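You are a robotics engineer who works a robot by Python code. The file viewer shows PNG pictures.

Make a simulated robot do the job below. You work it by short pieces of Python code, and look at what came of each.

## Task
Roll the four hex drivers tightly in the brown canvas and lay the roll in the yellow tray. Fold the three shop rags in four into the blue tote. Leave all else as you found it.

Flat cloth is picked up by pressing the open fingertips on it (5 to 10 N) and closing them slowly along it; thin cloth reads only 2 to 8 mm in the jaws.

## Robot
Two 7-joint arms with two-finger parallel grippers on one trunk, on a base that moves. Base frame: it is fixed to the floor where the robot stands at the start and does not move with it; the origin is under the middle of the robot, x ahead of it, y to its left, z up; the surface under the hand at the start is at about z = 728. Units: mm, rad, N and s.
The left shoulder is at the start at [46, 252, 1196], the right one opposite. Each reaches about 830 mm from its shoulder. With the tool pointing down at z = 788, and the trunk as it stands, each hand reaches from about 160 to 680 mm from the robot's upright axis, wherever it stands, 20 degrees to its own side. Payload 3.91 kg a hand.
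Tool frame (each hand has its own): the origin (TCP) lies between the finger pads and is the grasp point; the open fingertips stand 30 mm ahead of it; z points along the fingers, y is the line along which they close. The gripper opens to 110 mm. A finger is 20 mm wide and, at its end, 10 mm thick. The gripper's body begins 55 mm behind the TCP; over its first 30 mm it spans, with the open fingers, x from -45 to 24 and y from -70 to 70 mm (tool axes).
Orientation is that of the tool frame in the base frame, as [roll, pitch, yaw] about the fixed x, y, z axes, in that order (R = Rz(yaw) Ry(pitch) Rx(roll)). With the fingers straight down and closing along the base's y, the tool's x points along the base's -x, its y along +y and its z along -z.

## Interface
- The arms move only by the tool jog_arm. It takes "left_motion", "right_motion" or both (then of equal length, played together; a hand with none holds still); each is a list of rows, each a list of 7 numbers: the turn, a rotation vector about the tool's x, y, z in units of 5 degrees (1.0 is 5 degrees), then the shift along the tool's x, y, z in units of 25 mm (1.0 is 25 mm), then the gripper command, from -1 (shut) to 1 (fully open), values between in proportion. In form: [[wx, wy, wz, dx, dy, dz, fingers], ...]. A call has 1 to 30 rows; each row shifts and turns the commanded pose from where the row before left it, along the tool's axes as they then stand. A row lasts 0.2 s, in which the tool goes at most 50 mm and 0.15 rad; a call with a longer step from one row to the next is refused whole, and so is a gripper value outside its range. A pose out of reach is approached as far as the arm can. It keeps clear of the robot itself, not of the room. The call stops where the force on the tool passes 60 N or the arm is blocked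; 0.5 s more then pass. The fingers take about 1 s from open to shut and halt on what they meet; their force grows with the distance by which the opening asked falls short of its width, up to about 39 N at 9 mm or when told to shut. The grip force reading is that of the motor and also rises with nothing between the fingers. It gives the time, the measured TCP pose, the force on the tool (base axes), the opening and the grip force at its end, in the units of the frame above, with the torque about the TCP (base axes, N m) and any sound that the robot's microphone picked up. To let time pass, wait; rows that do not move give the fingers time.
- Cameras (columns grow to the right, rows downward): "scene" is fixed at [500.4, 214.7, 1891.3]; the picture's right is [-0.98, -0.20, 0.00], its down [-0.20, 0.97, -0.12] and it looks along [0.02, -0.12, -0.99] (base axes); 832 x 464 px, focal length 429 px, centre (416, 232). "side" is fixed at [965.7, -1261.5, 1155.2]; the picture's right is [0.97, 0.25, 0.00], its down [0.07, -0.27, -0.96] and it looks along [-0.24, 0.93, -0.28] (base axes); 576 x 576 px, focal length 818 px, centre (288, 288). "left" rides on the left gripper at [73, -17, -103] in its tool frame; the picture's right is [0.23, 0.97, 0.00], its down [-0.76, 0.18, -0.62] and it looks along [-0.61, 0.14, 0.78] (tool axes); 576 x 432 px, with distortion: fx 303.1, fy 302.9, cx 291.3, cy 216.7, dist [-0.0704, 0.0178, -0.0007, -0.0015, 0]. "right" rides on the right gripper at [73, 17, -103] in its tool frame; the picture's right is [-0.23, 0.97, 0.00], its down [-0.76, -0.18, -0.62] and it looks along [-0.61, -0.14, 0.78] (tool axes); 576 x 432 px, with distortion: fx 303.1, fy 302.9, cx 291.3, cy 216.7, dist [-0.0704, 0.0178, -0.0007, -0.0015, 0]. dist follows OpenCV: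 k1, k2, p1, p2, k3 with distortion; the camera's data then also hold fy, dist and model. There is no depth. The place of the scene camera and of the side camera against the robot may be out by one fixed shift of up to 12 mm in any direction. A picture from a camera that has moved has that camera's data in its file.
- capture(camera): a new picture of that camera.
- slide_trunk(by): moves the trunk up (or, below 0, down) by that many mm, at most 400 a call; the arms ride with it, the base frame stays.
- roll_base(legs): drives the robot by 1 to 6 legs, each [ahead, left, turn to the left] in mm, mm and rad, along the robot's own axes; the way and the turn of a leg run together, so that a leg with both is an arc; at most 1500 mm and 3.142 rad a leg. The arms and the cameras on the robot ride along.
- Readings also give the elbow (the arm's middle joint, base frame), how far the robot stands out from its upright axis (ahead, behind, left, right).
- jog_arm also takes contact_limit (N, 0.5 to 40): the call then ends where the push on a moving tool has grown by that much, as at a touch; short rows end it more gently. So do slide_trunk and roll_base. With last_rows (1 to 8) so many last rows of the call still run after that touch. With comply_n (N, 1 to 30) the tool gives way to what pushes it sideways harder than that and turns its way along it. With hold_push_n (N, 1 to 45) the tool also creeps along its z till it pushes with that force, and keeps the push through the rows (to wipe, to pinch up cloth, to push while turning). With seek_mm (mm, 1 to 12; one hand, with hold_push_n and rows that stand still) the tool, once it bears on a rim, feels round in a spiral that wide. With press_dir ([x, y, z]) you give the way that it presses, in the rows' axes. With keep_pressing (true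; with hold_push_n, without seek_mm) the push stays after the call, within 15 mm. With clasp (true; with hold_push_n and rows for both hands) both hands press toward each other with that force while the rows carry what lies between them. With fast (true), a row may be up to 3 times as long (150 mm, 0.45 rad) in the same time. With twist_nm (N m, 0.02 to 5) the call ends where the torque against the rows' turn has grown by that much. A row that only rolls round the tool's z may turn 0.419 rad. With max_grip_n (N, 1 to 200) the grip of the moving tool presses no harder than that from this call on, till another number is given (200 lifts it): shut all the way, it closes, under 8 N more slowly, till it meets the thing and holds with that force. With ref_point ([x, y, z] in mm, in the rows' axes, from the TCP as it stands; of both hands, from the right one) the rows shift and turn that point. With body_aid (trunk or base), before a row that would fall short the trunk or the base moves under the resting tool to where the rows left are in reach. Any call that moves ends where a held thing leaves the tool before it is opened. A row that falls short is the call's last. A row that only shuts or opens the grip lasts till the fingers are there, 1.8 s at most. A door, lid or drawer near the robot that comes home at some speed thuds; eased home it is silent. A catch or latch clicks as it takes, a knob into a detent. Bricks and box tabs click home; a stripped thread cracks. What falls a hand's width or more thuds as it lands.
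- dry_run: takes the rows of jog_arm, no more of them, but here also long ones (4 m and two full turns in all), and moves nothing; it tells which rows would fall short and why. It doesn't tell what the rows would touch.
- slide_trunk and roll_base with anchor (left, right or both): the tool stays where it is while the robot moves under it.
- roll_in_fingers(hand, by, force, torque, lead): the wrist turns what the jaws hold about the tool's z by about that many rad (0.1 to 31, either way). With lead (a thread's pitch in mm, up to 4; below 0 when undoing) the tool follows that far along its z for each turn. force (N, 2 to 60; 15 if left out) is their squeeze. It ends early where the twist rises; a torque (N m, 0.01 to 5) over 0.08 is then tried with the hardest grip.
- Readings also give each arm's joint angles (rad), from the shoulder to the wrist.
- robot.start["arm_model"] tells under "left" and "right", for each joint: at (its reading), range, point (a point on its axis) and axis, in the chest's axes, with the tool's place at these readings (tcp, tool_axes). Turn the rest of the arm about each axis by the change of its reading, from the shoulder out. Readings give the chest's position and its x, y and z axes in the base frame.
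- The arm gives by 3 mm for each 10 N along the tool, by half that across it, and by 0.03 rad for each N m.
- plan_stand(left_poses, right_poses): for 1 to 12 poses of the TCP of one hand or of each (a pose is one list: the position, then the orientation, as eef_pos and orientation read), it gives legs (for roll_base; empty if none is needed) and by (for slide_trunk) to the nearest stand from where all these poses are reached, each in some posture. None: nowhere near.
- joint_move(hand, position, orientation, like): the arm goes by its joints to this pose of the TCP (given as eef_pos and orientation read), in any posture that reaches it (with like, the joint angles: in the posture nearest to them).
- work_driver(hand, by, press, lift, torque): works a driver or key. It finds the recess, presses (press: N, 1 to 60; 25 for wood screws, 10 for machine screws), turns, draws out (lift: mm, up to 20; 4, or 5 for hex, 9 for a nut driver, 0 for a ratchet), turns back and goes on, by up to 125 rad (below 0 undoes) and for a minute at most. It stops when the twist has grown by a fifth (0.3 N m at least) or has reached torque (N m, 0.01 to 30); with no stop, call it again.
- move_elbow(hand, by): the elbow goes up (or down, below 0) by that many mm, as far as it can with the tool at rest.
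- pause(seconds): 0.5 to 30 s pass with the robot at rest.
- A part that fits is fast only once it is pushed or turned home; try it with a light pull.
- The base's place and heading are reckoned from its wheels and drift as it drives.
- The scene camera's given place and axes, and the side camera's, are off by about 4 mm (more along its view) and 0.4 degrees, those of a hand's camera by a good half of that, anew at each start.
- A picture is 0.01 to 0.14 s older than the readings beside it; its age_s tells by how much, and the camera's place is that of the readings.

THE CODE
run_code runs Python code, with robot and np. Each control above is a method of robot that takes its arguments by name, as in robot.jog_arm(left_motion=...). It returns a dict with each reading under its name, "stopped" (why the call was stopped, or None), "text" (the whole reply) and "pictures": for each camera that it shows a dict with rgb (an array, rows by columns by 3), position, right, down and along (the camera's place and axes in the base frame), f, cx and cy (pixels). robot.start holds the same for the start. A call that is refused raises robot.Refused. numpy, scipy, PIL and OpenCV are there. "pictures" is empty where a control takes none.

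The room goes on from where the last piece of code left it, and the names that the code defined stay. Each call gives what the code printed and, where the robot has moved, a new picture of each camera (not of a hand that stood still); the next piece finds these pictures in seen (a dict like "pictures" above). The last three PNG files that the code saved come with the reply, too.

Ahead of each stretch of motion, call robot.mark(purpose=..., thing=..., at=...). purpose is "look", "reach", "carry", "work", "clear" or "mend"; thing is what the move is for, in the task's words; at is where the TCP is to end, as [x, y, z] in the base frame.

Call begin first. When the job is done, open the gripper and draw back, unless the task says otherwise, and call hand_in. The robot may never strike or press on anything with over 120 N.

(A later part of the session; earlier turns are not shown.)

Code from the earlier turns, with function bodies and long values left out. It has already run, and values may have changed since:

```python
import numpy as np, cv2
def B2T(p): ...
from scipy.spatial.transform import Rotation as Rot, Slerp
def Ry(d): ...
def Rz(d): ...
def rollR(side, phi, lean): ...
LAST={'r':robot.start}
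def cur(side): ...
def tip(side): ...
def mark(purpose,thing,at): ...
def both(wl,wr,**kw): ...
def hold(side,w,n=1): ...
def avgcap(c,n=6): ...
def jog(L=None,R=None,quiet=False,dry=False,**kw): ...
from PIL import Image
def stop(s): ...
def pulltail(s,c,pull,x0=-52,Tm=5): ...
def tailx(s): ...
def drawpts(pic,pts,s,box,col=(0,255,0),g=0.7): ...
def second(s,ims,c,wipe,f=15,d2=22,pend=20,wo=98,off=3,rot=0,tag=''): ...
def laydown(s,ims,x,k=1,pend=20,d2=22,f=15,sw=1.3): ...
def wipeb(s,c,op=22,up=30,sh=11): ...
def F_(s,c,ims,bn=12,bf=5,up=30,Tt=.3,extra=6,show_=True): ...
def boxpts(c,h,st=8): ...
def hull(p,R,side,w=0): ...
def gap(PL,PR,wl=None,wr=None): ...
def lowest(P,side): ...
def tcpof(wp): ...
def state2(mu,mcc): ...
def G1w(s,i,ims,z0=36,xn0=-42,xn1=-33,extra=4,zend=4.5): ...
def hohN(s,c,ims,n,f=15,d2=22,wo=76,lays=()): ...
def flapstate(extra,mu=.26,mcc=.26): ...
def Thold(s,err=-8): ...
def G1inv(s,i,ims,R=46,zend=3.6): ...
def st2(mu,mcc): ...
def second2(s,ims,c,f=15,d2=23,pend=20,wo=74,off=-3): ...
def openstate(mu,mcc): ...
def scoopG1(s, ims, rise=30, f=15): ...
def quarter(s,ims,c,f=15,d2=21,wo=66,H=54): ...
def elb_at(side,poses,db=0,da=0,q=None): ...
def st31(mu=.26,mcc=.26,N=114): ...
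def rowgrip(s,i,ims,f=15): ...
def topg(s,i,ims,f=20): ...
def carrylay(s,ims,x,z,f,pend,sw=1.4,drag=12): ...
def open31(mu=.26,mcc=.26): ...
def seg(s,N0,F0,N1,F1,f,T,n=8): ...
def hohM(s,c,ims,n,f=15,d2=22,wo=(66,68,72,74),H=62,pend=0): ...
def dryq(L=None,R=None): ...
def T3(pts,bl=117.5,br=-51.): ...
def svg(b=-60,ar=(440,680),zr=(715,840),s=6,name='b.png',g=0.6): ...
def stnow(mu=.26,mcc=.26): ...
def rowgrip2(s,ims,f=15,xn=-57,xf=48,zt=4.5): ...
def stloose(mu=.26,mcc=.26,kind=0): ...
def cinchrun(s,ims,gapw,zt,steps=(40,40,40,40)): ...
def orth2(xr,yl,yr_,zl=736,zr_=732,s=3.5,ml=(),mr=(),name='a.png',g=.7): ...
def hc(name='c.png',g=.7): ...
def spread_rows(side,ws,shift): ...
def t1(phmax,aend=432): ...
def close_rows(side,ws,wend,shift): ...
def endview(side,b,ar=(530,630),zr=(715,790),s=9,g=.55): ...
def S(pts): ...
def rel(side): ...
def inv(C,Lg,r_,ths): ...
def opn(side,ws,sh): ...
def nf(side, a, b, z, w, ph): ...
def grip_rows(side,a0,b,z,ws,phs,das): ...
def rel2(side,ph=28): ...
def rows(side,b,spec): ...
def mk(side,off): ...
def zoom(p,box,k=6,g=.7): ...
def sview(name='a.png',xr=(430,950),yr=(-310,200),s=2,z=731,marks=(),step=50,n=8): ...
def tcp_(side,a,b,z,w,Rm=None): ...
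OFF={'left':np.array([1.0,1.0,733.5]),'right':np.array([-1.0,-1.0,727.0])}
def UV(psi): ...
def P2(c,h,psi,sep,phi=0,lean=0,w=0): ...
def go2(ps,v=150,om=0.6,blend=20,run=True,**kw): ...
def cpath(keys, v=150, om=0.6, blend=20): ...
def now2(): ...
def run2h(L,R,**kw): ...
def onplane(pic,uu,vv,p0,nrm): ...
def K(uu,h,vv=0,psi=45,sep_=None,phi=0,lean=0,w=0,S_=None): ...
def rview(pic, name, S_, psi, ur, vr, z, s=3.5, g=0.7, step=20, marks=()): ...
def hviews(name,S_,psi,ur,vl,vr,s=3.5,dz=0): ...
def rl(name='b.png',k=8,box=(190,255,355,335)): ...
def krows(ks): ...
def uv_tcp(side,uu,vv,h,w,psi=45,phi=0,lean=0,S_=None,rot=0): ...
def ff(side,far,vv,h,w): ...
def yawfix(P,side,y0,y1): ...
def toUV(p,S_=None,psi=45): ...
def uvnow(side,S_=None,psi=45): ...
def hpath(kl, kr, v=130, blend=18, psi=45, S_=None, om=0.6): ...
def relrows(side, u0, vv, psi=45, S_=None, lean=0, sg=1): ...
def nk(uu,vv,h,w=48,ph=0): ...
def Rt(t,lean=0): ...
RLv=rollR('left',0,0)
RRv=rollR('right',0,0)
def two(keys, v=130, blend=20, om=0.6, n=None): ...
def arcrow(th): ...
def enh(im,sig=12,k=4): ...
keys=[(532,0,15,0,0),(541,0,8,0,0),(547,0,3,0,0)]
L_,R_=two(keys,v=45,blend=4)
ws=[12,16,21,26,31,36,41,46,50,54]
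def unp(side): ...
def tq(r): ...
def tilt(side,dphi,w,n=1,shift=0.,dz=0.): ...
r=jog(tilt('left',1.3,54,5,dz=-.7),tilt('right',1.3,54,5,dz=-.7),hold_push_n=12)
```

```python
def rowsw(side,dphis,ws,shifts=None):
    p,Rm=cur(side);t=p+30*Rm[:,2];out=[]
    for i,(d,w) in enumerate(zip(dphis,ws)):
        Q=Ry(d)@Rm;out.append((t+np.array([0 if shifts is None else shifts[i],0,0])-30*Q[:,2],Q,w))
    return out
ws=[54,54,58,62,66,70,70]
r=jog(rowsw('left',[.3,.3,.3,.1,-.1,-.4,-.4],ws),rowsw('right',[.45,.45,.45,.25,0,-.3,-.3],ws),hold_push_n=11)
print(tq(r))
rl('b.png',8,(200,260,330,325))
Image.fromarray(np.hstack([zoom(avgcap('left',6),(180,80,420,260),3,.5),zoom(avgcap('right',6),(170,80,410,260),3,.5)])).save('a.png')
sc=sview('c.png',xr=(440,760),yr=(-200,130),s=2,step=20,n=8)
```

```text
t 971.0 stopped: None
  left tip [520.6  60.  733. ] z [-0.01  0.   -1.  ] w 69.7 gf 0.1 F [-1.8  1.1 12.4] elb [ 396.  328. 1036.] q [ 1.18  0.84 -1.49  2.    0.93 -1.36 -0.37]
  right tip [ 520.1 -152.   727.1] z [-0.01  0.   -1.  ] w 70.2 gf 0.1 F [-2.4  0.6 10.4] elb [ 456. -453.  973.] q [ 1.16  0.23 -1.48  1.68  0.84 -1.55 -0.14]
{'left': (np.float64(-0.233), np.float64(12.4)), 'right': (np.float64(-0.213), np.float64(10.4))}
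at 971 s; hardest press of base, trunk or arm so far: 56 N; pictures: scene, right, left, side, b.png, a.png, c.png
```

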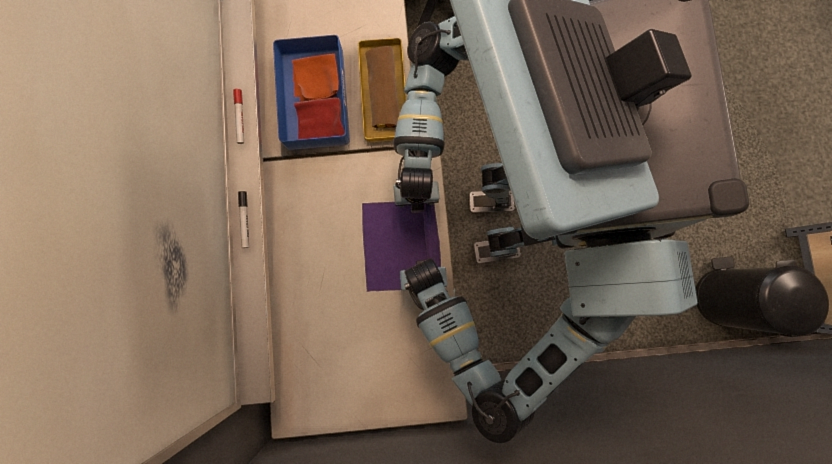

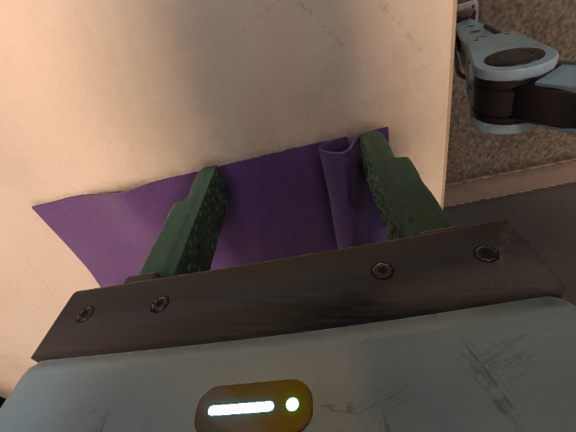

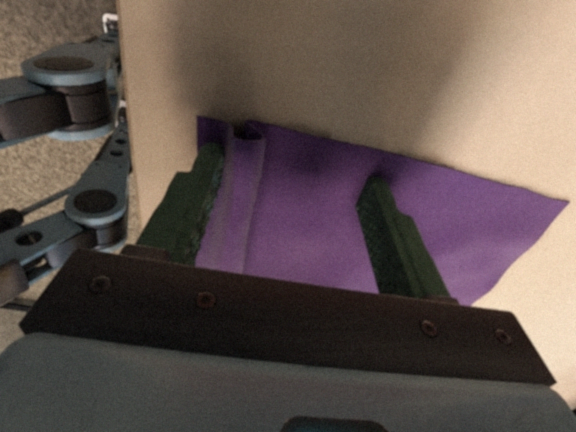

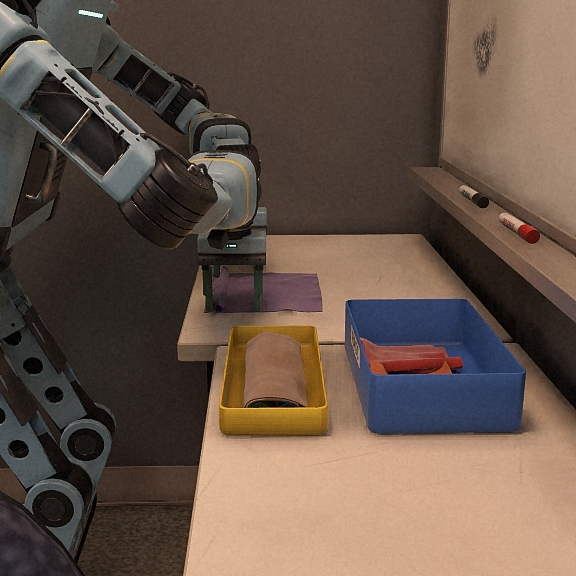

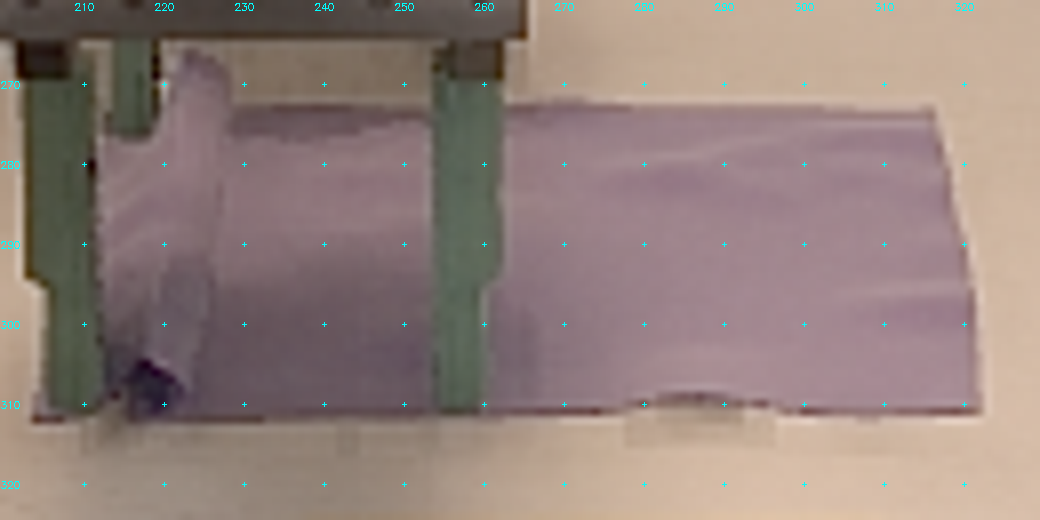

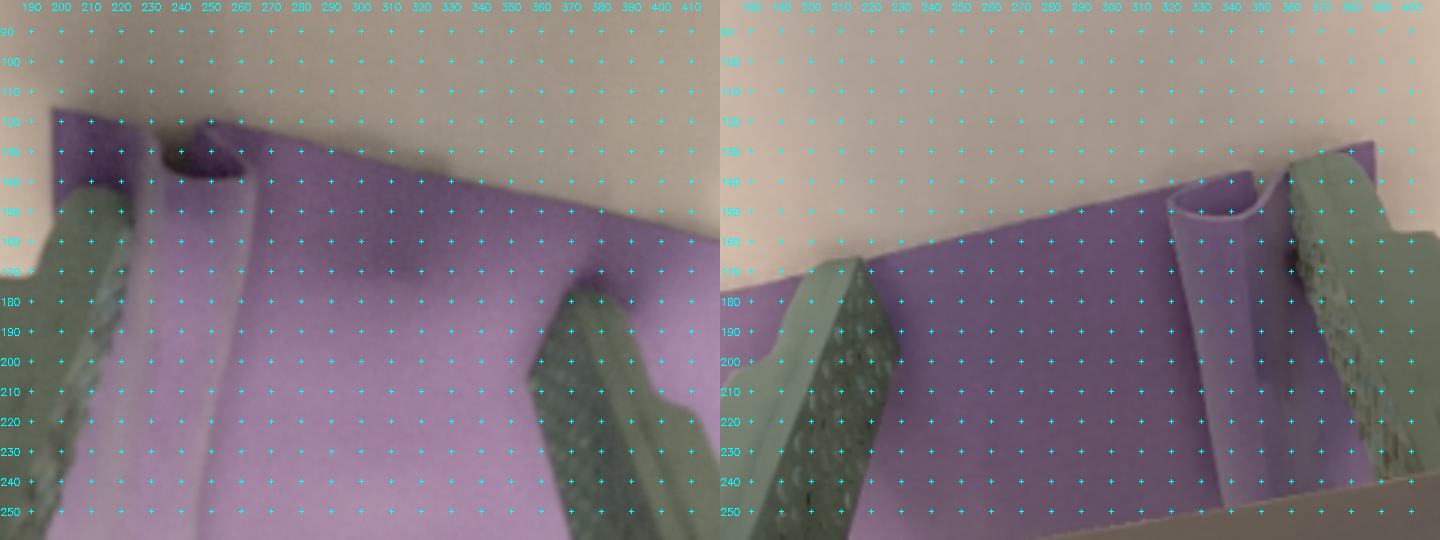

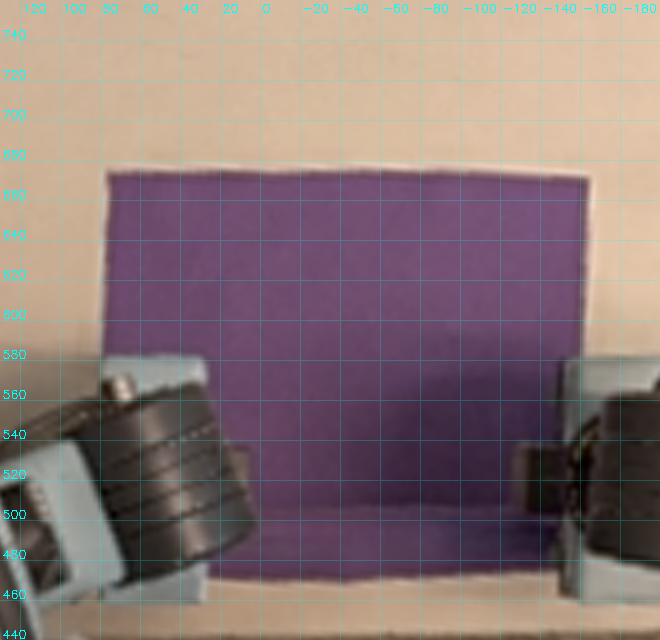

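```python
ws=[70,75,80,85,90,95,100,105,109,109]
sh=[-(w-70)*0.29 for w in ws];dp=[-.4]*len(ws)
r=jog(rowsw('left',dp,ws,sh),rowsw('right',dp,ws,sh),hold_push_n=9)
print(tq(r))
rl('b.png',7,(185,260,335,325))
Image.fromarray(np.hstack([zoom(avgcap('left',6),(130,70,450,260),2,.5),zoom(avgcap('right',6),(150,70,470,260),2,.5)])).save('a.png')
sc=sview('c.png',xr=(420,760),yr=(-200,130),s=2.5,step=20,n=8)
```

```text
t 973.2 stopped: None
  left tip [512.4  60.  732.7] z [-0.  0. -1.] w 108.9 gf 0.0 F [ 3.  -0.2  9.2] elb [ 391.  331. 1036.] q [ 1.17  0.86 -1.49  2.03  0.91 -1.36 -0.35]
  right tip [ 510.9 -152.4  727.1] z [-0.  0. -1.] w 109.2 gf 0.2 F [ 1.4 -0.9  7.4] elb [ 453. -455.  970.] q [ 1.15  0.24 -1.49  1.72  0.82 -1.56 -0.12]
{'left': (np.float64(-0.044), np.float64(9.2)), 'right': (np.float64(-0.223), np.float64(7.4))}
at 973 s; hardest press of base, trunk or arm so far: 56 N; pictures: scene, right, left, side, b.png, a.png, c.png
```

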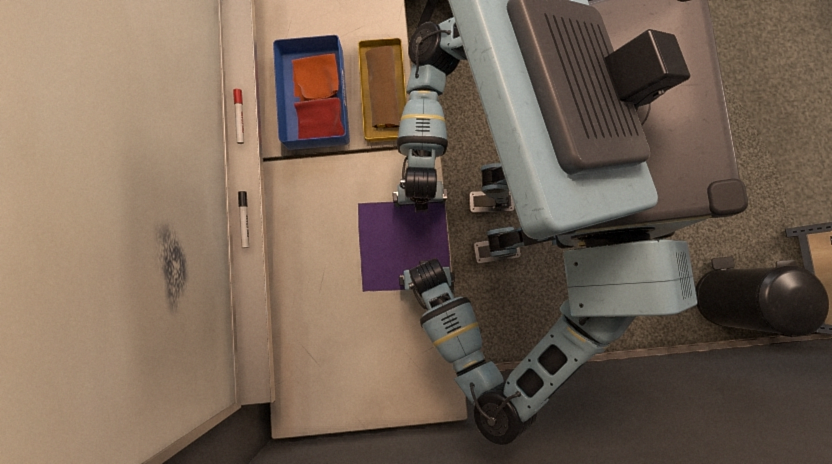

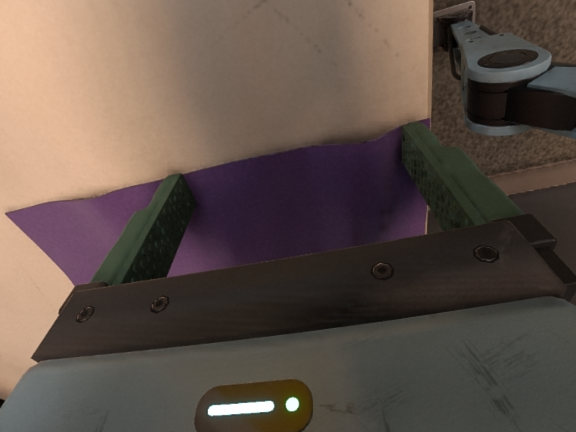

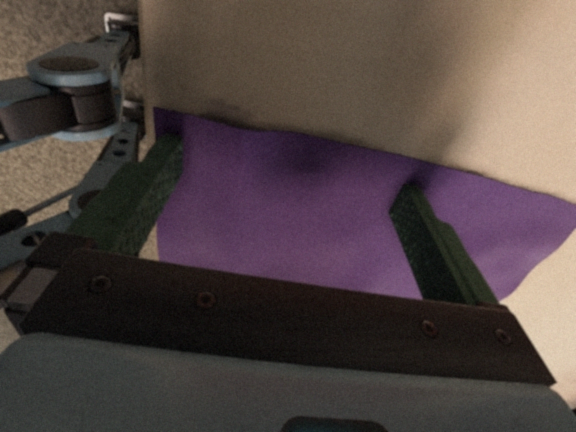

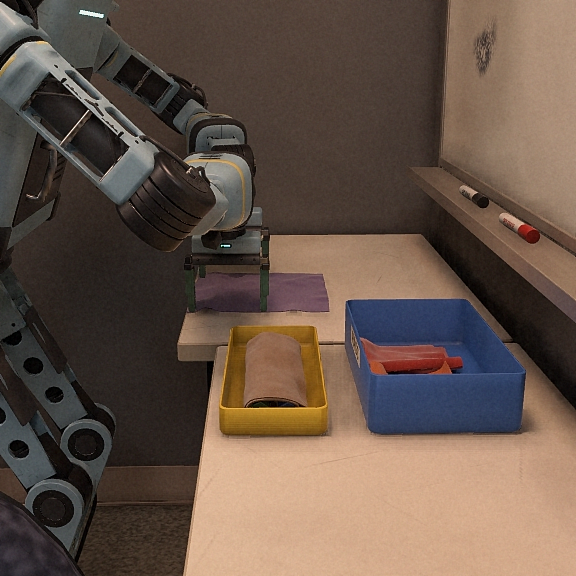

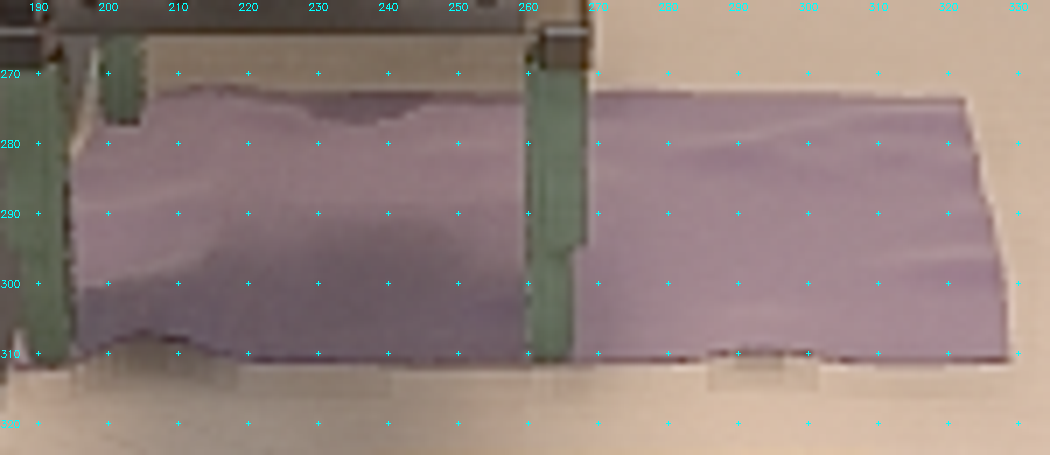

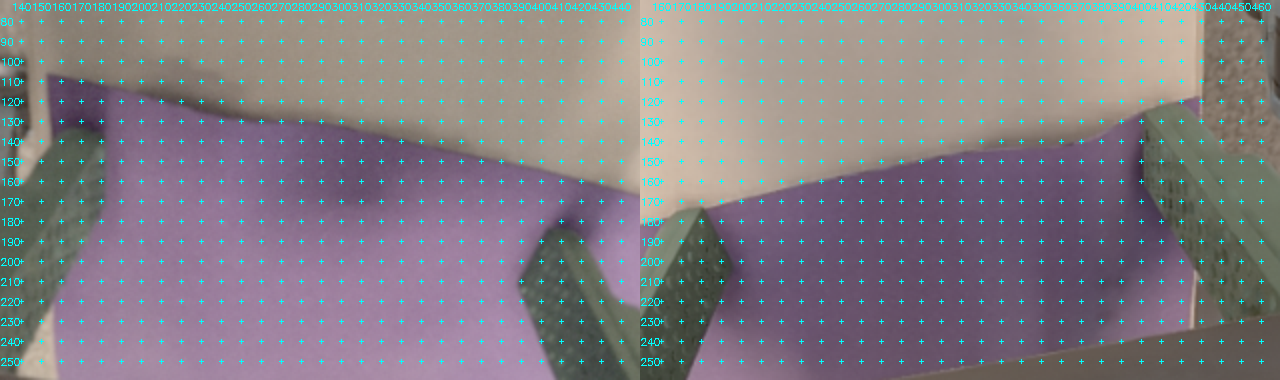

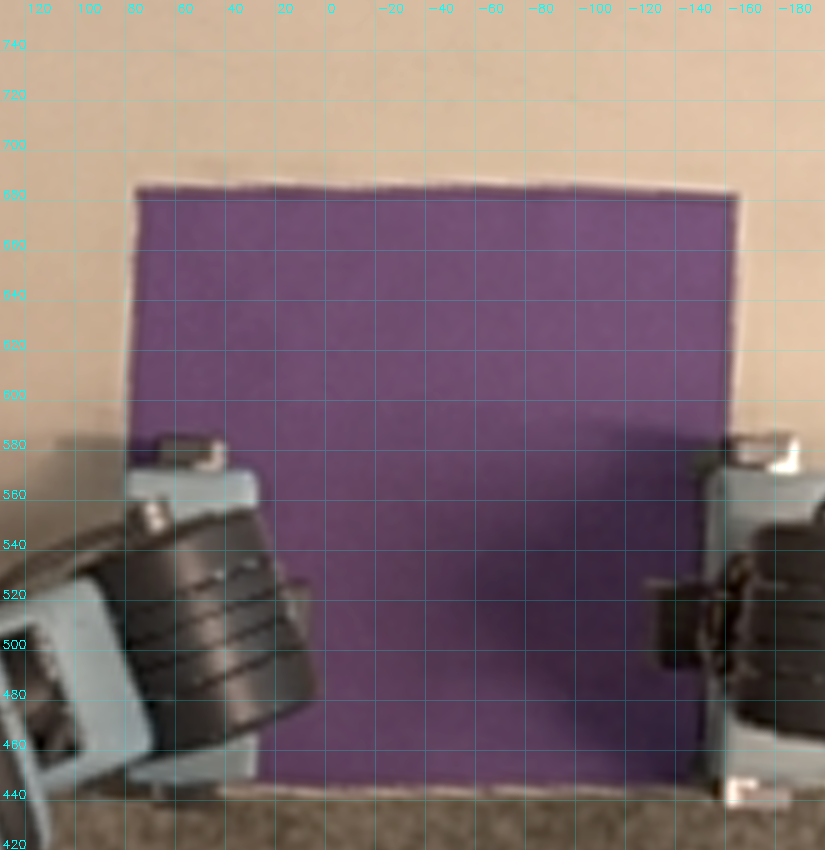

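```python
mark('reach','purple shop rag',(563,-131,763))
pl_,pr_=tip('left'),tip('right')
L_,R_=both([(pl_+[0,0,18],RLv,109),((555,48,758),RLv,50),((566,46,752),RLv,42),((566,46,745),RLv,42)],
           [(pr_+[0,0,18],RRv,109),((552,-133,752),RRv,50),((563,-131,746),RRv,42),((563,-131,739),RRv,42)],v=80,blend=8)
r=run2h(L_,R_)
A=rview(avgcap('left',6),None,np.array([0,0]),0,(430,700),(-20,100),733,s=3.5,g=.55,step=10)
B=rview(avgcap('right',6),None,np.array([0,0]),0,(430,700),(-190,-70),727,s=3.5,g=.55,step=10)
Image.fromarray(np.hstack([A,B])).save('a.png')
rl('b.png',7,(180,260,335,325))
sc=sview('c.png',xr=(420,760),yr=(-200,130),s=2.5,step=20,n=8)
```

```text
7 every row is in reach gap 87.0
t 975.0 stopped: None
  left tip [563.5  46.5 741.1] z [-0.01 -0.   -1.  ] w 41.9 gf 0.1 F [0.5 0.6 0.5] elb [ 418.  306. 1034.] q [ 1.23  0.76 -1.45  1.87  1.   -1.39 -0.43]
  right tip [ 562.3 -131.1  736.6] z [-0. -0. -1.] w 42.1 gf 0.0 F [-0.   0.2  0.5] elb [ 470. -424.  984.] q [ 1.21  0.15 -1.44  1.52  0.88 -1.54 -0.23]
at 975 s; hardest press of base, trunk or arm so far: 56 N; pictures: scene, right, left, side, a.png, b.png, c.png
```

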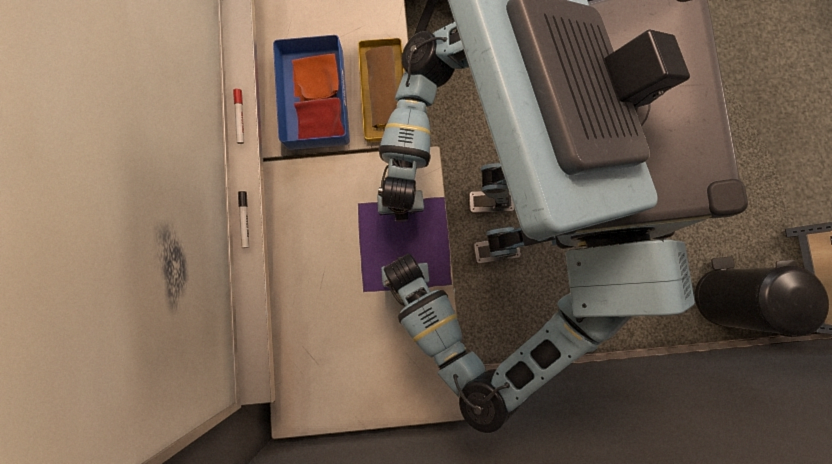

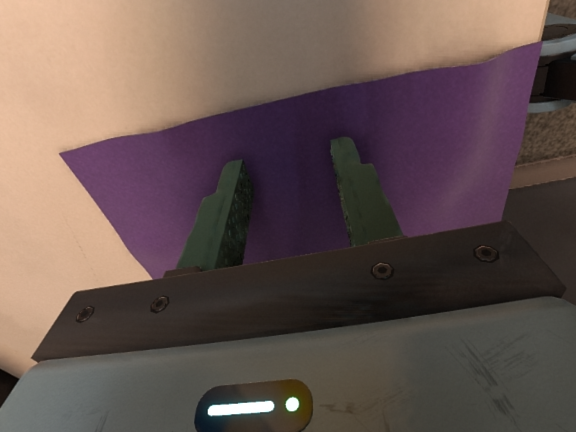

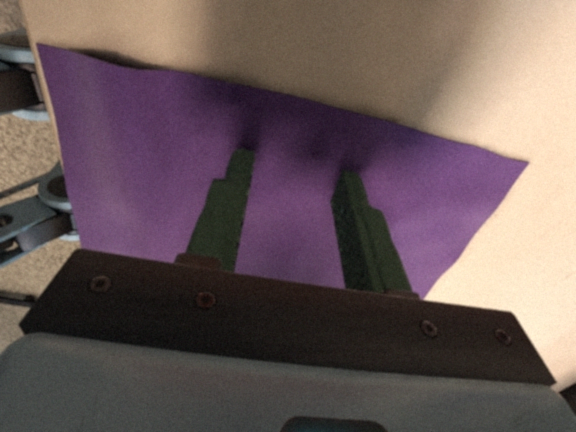

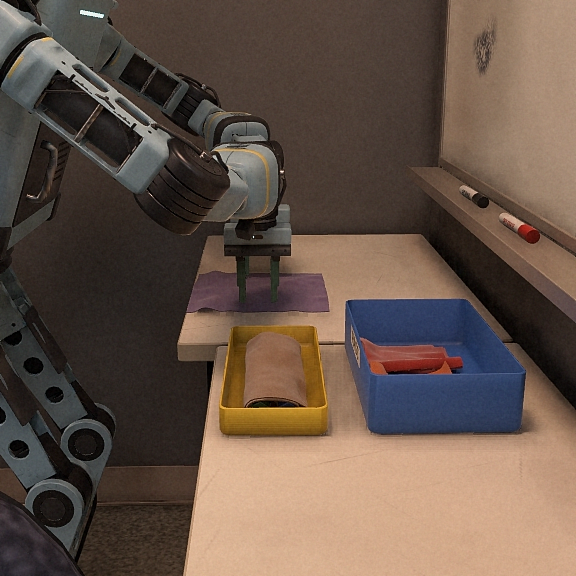

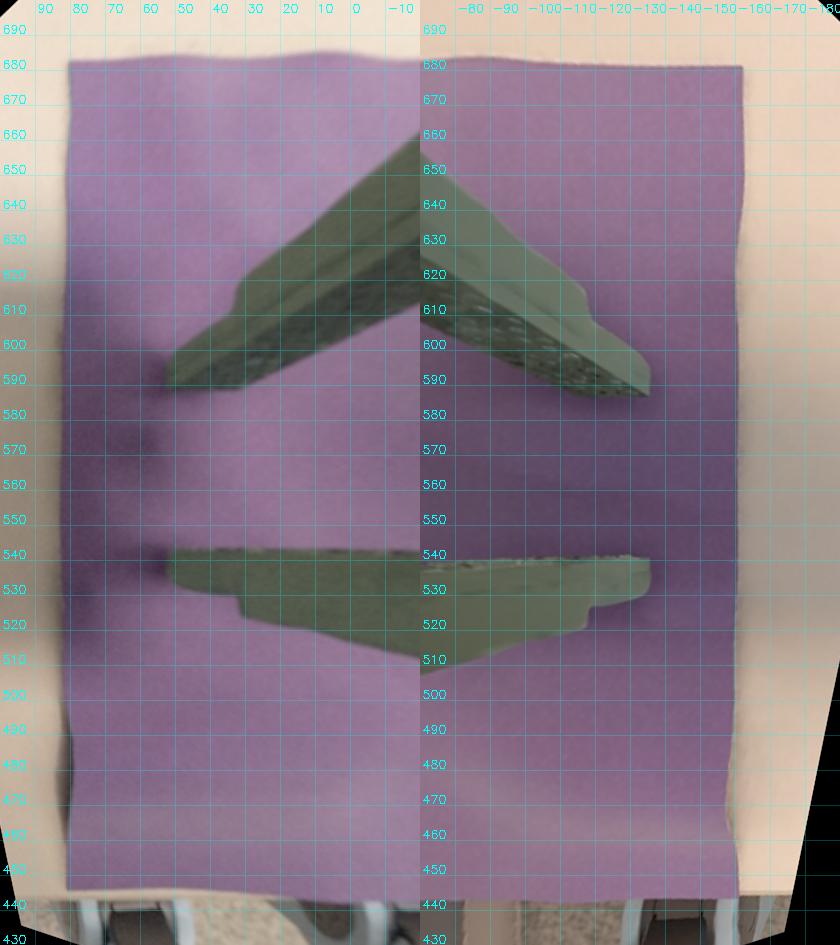

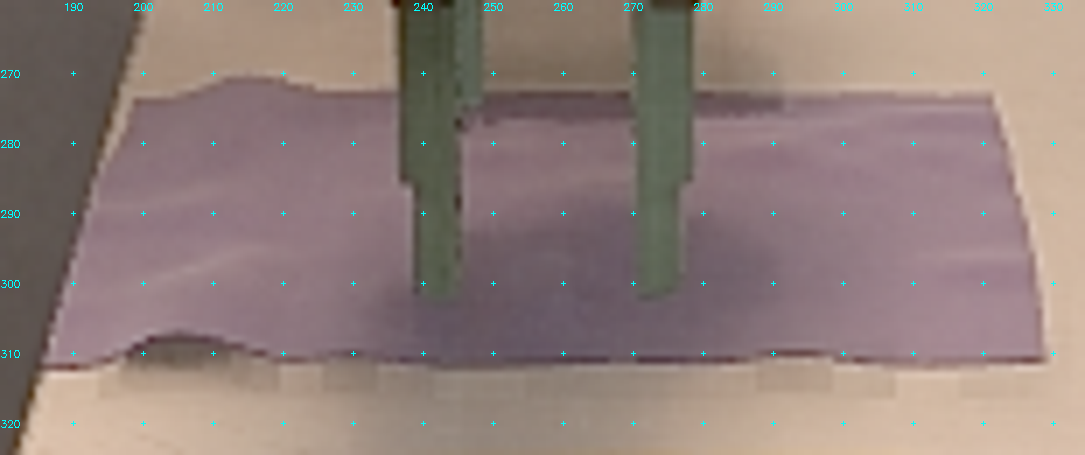

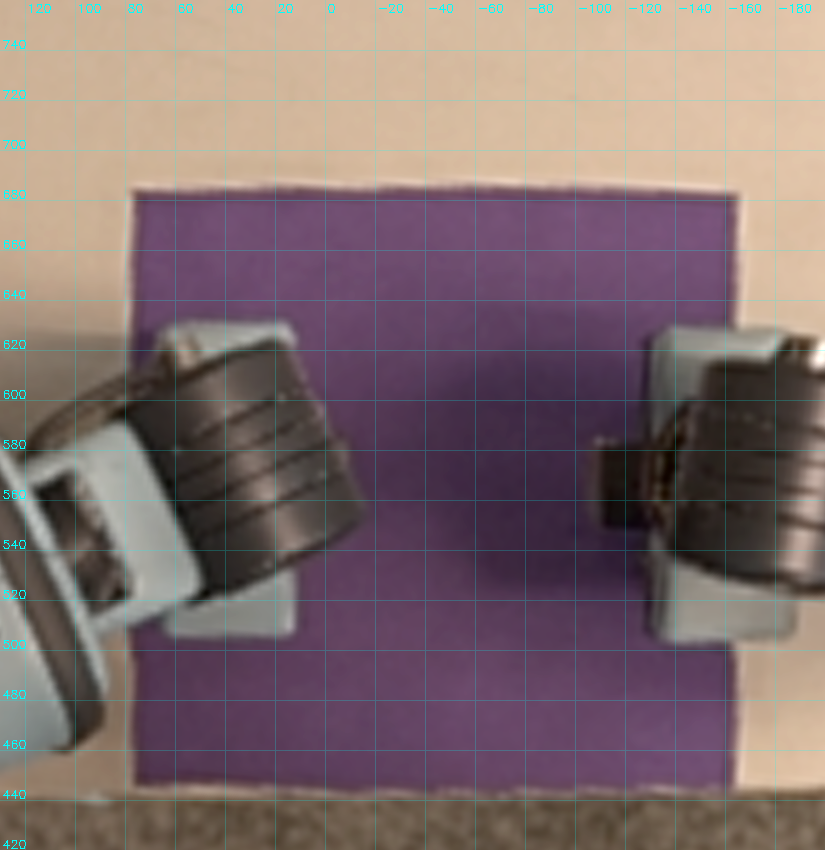

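```python
mark('reach','purple shop rag',(562,-131,757))
ws=[42,42,42,42,38,34,30,26,22,18,14,0,0]
def prow(side,d,ws):
    p,Rm=cur(side);return [(p+np.array(d,float),Rm,w) for w in ws]
r=jog(prow('left',(0,0,-5),ws),prow('right',(-.5,0,-6.5),ws),hold_push_n=7,max_grip_n=200)
rl('b.png',7,(180,260,335,325))
def fp(side,S,psi,u_,v_,h,phi,lean,w):
    uu,vv=UV(psi);p=np.array([S[0]+u_*uu[0]+v_*vv[0],S[1]+u_*uu[1]+v_*vv[1],0.])+OFF[side]+np.array([0,0,h])
    return (p,Rz(psi)@rollR(side,phi,lean),w)
print(UV(45),UV(-45))
# gap for the narrow pair
for half in (36,40):
  for lean in (6,9,12,15):
    a=fp('left',(600,-100),-45,0,half,0,0,lean,56);b=fp('right',(600,-100),-45,0,-half,0,0,lean,56)
    print(half,lean,gap([(a[0]-30*a[1][:,2],a[1],56)],[(b[0]-30*b[1][:,2],b[1],56)]))
```

```text
t 993.4 stopped: None
  left tip [563.9  45.9 732.7] z [-0.01  0.   -1.  ] w 2.1 gf 39.1 F [-0.4 -0.2  6.9] elb [ 417.  305. 1030.] q [ 1.22  0.75 -1.45  1.85  0.98 -1.37 -0.45]
  right tip [ 560.8 -130.8  726.8] z [-0.  0. -1.] w 2.1 gf 38.8 F [0.2 0.8 6.4] elb [ 467. -423.  980.] q [ 1.2   0.14 -1.45  1.5   0.86 -1.52 -0.24]
(array([0.70710678, 0.70710678]), array([-0.70710678,  0.70710678])) (array([ 0.70710678, -0.70710678]), array([0.70710678, 0.70710678]))
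36 6 [5.]
36 9 [14.]
36 12 [23.]
36 15 [33.]
40 6 [13.]
40 9 [22.]
40 12 [31.]
40 15 [40.]
at 993 s; hardest press of base, trunk or arm so far: 56 N; pictures: scene, right, left, side, b.png
```

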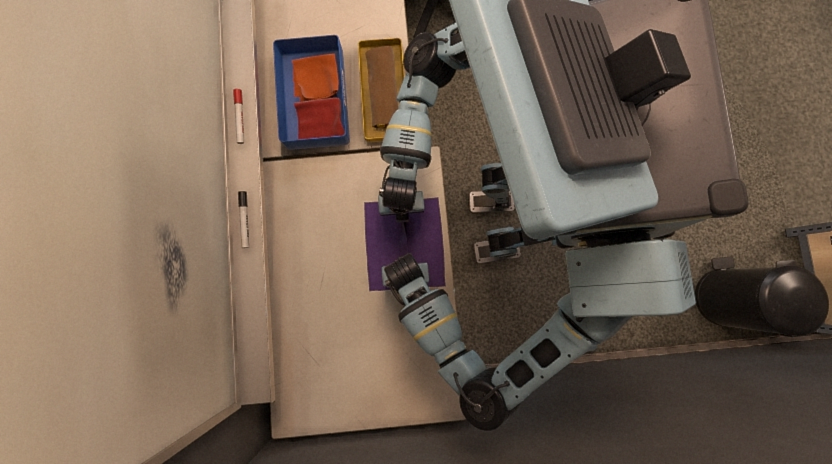

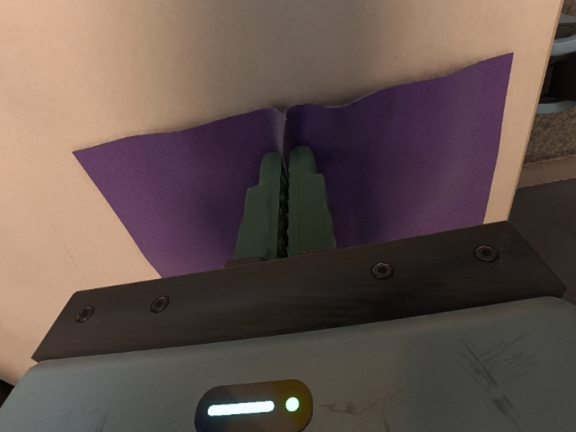

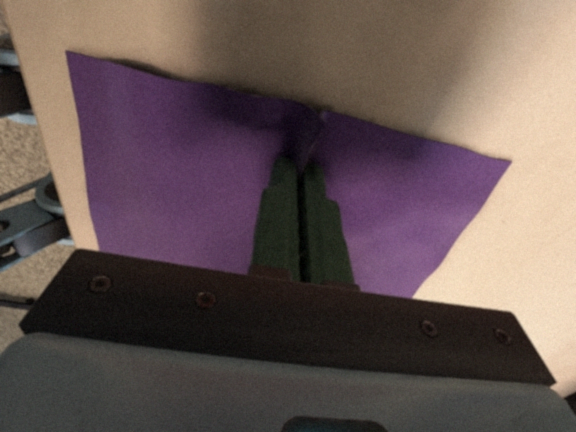

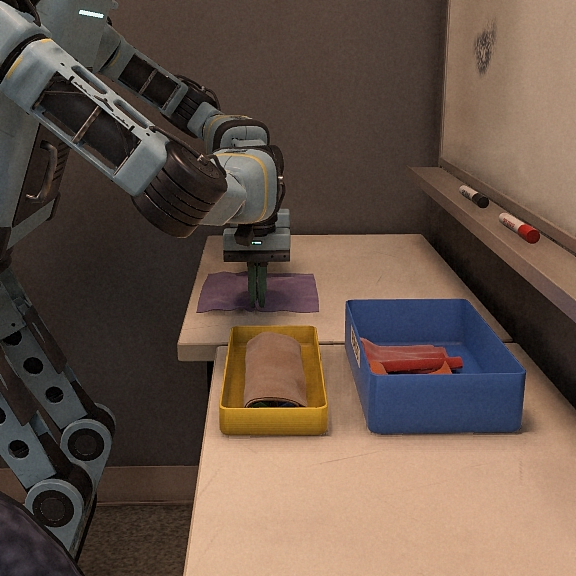

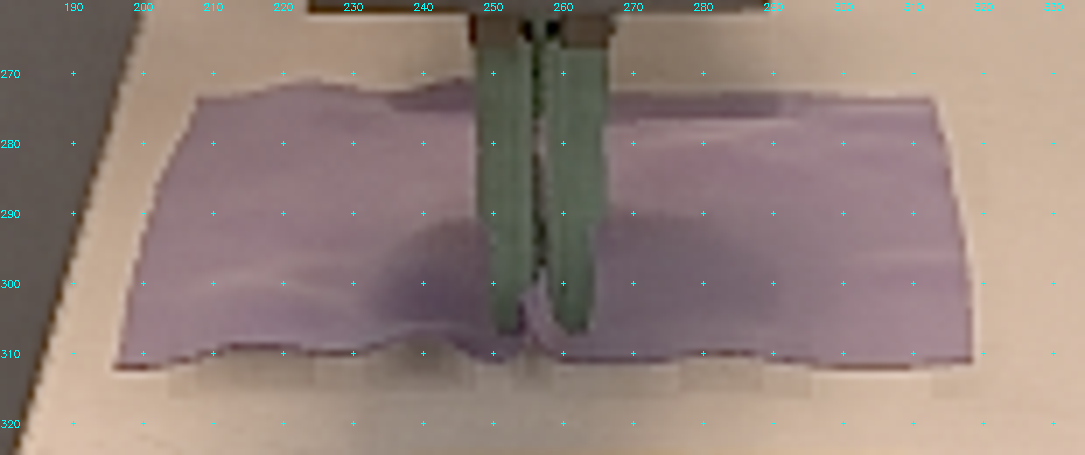

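```python
def tcp(x): return (x[0]-30*x[1][:,2],x[1],x[2])
def pair(S,psi,u_,h,phi,half,lean,w):
    return fp('left',S,psi,u_,half,h,phi,lean,w),fp('right',S,psi,u_,-half,h,phi,lean,w)
C0=np.array([562.4,-42.5]);hf=88.4
for S1,ps1 in (((625,-95),45),((625,-95),55),((625,-125),45),((630,-150),-45)):
    S1=np.array(S1,float);u1,_=UV(ps1);C2=S1-28.5*u1;ps2=ps1-90*np.sign(ps1)
    ks=[pair(C0,0,8,115,0,hf,0,0),pair(S1,ps1,80,135,0,hf,0,0)]+[pair(S1,ps1,a,h,ph,hf,0,0) for a,h,ph in ((60,106,0),(-15,60,-20),(-72,16,-36),(-95,30,-36),(-70,90,-10))]
    ks+=[pair(C2,(ps1+ps2)/2,0,80,0,70,3,56),pair(C2,ps2,0,40,0,45,6,56),pair(C2,ps2,0,0,0,41,6,56),pair(C2,ps2,0,120,0,41,6,0),pair((680,-130),0,0,135,0,41,6,0),pair((540,-130),0,0,18,-40,41,6,0)]
    L_=[tcp(k[0]) for k in ks];R_=[tcp(k[1]) for k in ks]
    try: print(S1,ps1,dryq(L_,R_)[:500])
    except Exception as e: print(e)
```

```text
[625. -95.] 45 every row is in reach
[625. -95.] 55 every row is in reach
[ 625. -125.] 45 every row is in reach
[ 630. -150.] -45 every row is in reach
at 993 s; hardest press of base, trunk or arm so far: 56 N; pictures: scene, side
```

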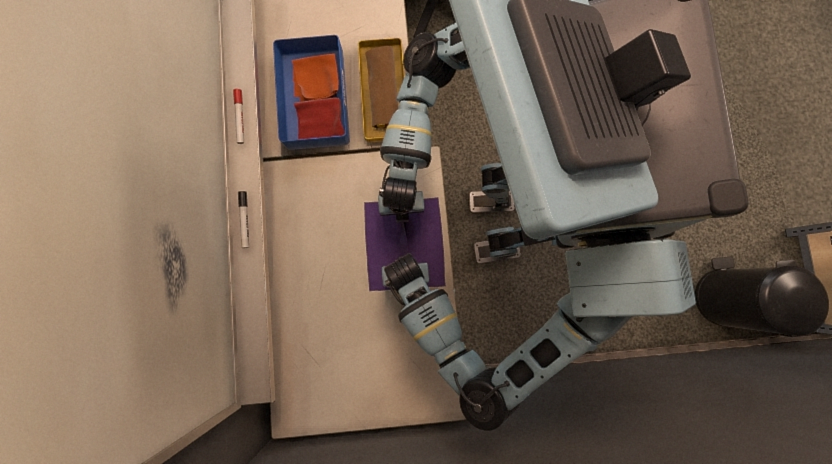

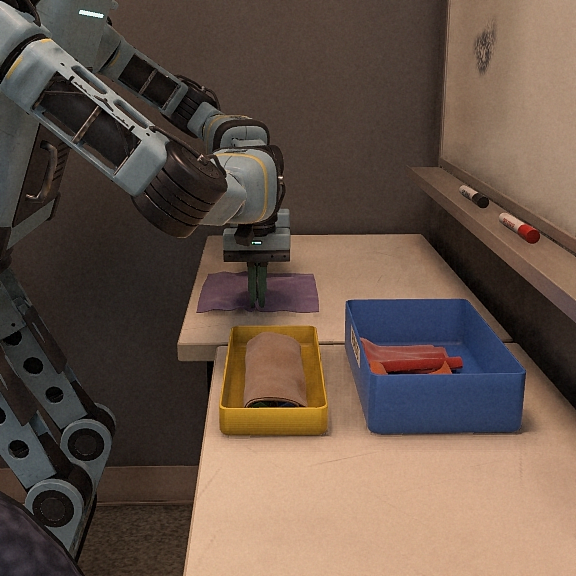

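```python
def ppath(keys,v=130,om=0.5,blend=15):
    # keys: (ca,cb,psi,h,phi,half,lean,w); the first key is the present state
    Kk=np.array(keys,float);T=[0]
    for a,b in zip(Kk[:-1],Kk[1:]):
        A=pair(a[:2],a[2],0,*a[3:]);B=pair(b[:2],b[2],0,*b[3:])
        d=max(np.linalg.norm(A[i][0]-B[i][0]) for i in (0,1));an=max(Rot.from_matrix(A[i][1].T@B[i][1]).magnitude() for i in (0,1))
        T.append(T[-1]+max(d/v,an/om,1e-3))
    T=np.array(T);tt=np.linspace(0,T[-1],400);PP=np.stack([np.interp(tt,T,Kk[:,k]) for k in range(8)],1)
    h=int(min(150,blend/v/T[-1]*400))
    if h>0 and len(Kk)>2:
        ext=np.vstack([2*PP[0]-PP[h:0:-1],PP,2*PP[-1]-PP[-2:-h-2:-1]]);ker=np.ones(2*h+1)/(2*h+1)
        PP=np.stack([np.convolve(ext[:,k],ker,'valid') for k in range(8)],1)
    n=int(np.ceil(T[-1]/0.2))+1;wt=np.ones(n)
    if n>=4: wt[0]=wt[-1]=.5
    L=[];R=[]
    for t in np.cumsum(wt)/wt.sum()*T[-1]:
        k=np.array([np.interp(t,tt,PP[:,j]) for j in range(8)]);k[7]=max(0,round(k[7],3));A=pair(k[:2],k[2],0,*k[3:]);L.append(tcp(A[0]));R.append(tcp(A[1]))
    return L,R
S1=np.array([625.,-110]);u1,v1=UV(45)
def ku(S,psi,u_,*rest): 
    uu,_=UV(psi);return (S[0]+u_*uu[0],S[1]+u_*uu[1],psi,*rest)
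mark('work','purple shop rag',(743,-117,890))
L_,R_=ppath([(*C0,-.4,0,0,87.4,0,0),(*C0,0,40,0,hf,0,0),(572,-43,2,112,0,hf,0,0),ku(S1,45,80,135,0,hf,0,0)],blend=20)
r=run2h(L_,R_)
rl('b.png',5,(250,190,420,330))
```

```text
13 every row is in reach gap 87.0
t 996.6 stopped: None
  left tip [620.1  11.2 865.5] z [ 0. -0. -1.] w 2.1 gf 39.6 F [0.7 0.3 0. ] elb [ 462.  276. 1061.] q [ 1.38  0.64 -1.23  1.86  1.17 -1.69  0.34]
  right tip [ 743.8 -117.6  858.3] z [-0. -0. -1.] w 2.1 gf 39.3 F [-0.   0.2  0.5] elb [ 527. -335. 1101.] q [ 1.6  -0.12 -1.32  0.78  1.15 -1.54 -1.48]
at 999 s; hardest press of base, trunk or arm so far: 56 N; pictures: scene, right, left, side, b.png
```

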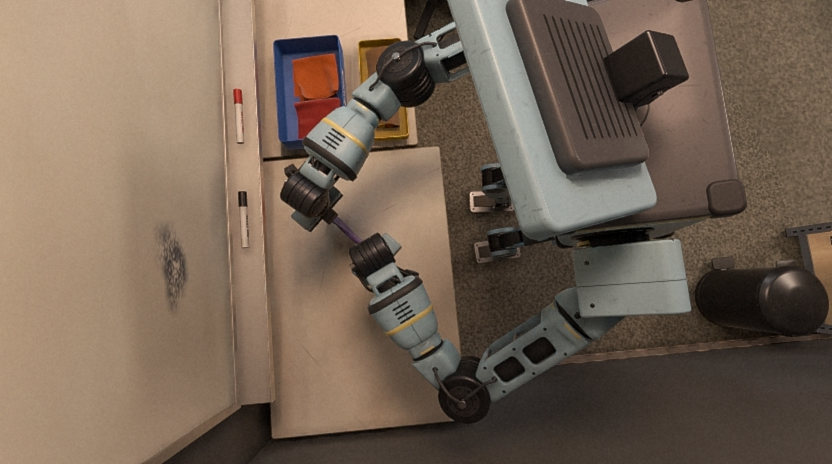

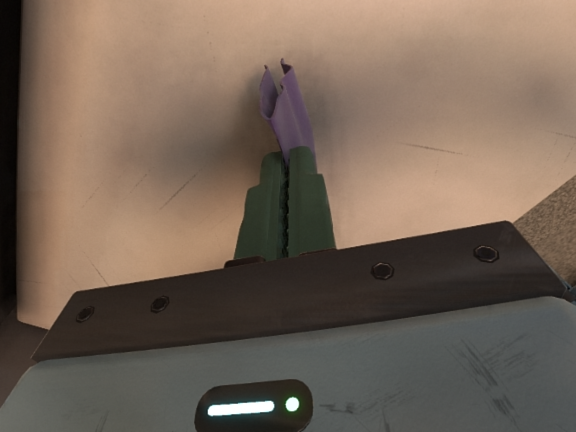

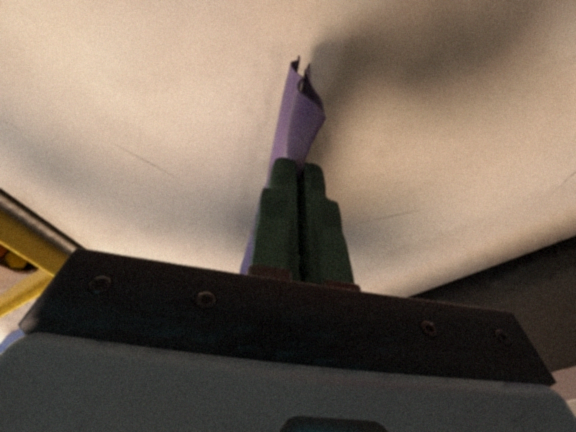

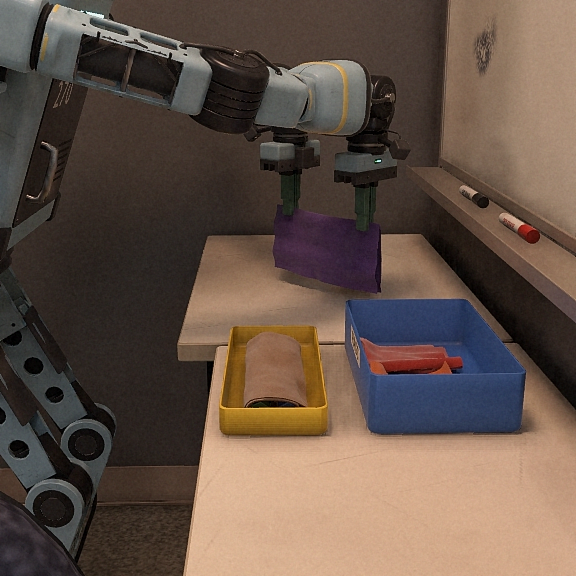

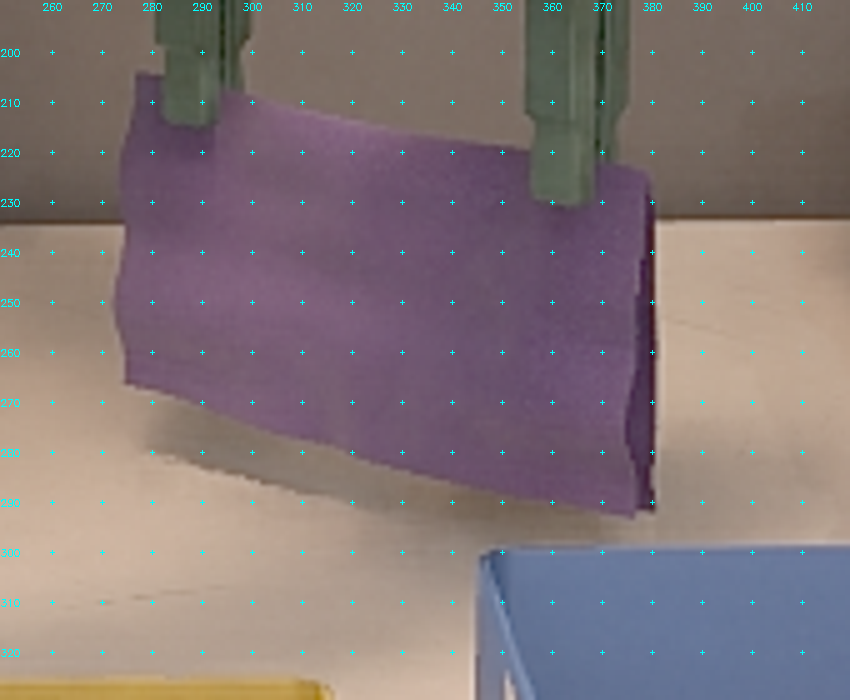

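```python
ks=[ku(S1,45,80,132,0,hf,0,0)]+[ku(S1,45,a,h,ph,hf,0,0) for a,h,ph in ((60,104,0),(25,85,-8),(-15,60,-20),(-50,34,-32),(-72,15,-40))]
L_,R_=ppath(ks,om=.6)
mark('work','purple shop rag',R_[-1][0])
r=run2h(L_,R_)
rl('b.png',6,(190,230,370,335))
sc=avgcap('scene',8);rview(sc,'a.png',S1,45,(-130,80),(-150,150),731,s=3.5,g=.6)
```

```text
9 every row is in reach gap 87.0
t 1000.8 stopped: None
  left tip [512.6 -97.7 748.4] z [ 0.46  0.45 -0.77] w 2.1 gf 39.2 F [ 0.9  0.8 -0.2] elb [ 486.   90. 1002.] q [ 1.33  0.06 -1.94  1.76  0.58 -1.98  1.08]
  right tip [ 635.  -224.2  742.4] z [ 0.45  0.46 -0.77] w 2.1 gf 39.1 F [0.2 0.  0.3] elb [ 395. -590.  984.] q [ 1.03  0.67 -1.36  1.83  0.48 -0.76 -1.04]
at 1001 s; hardest press of base, trunk or arm so far: 56 N; pictures: scene, right, left, side, b.png, a.png
```

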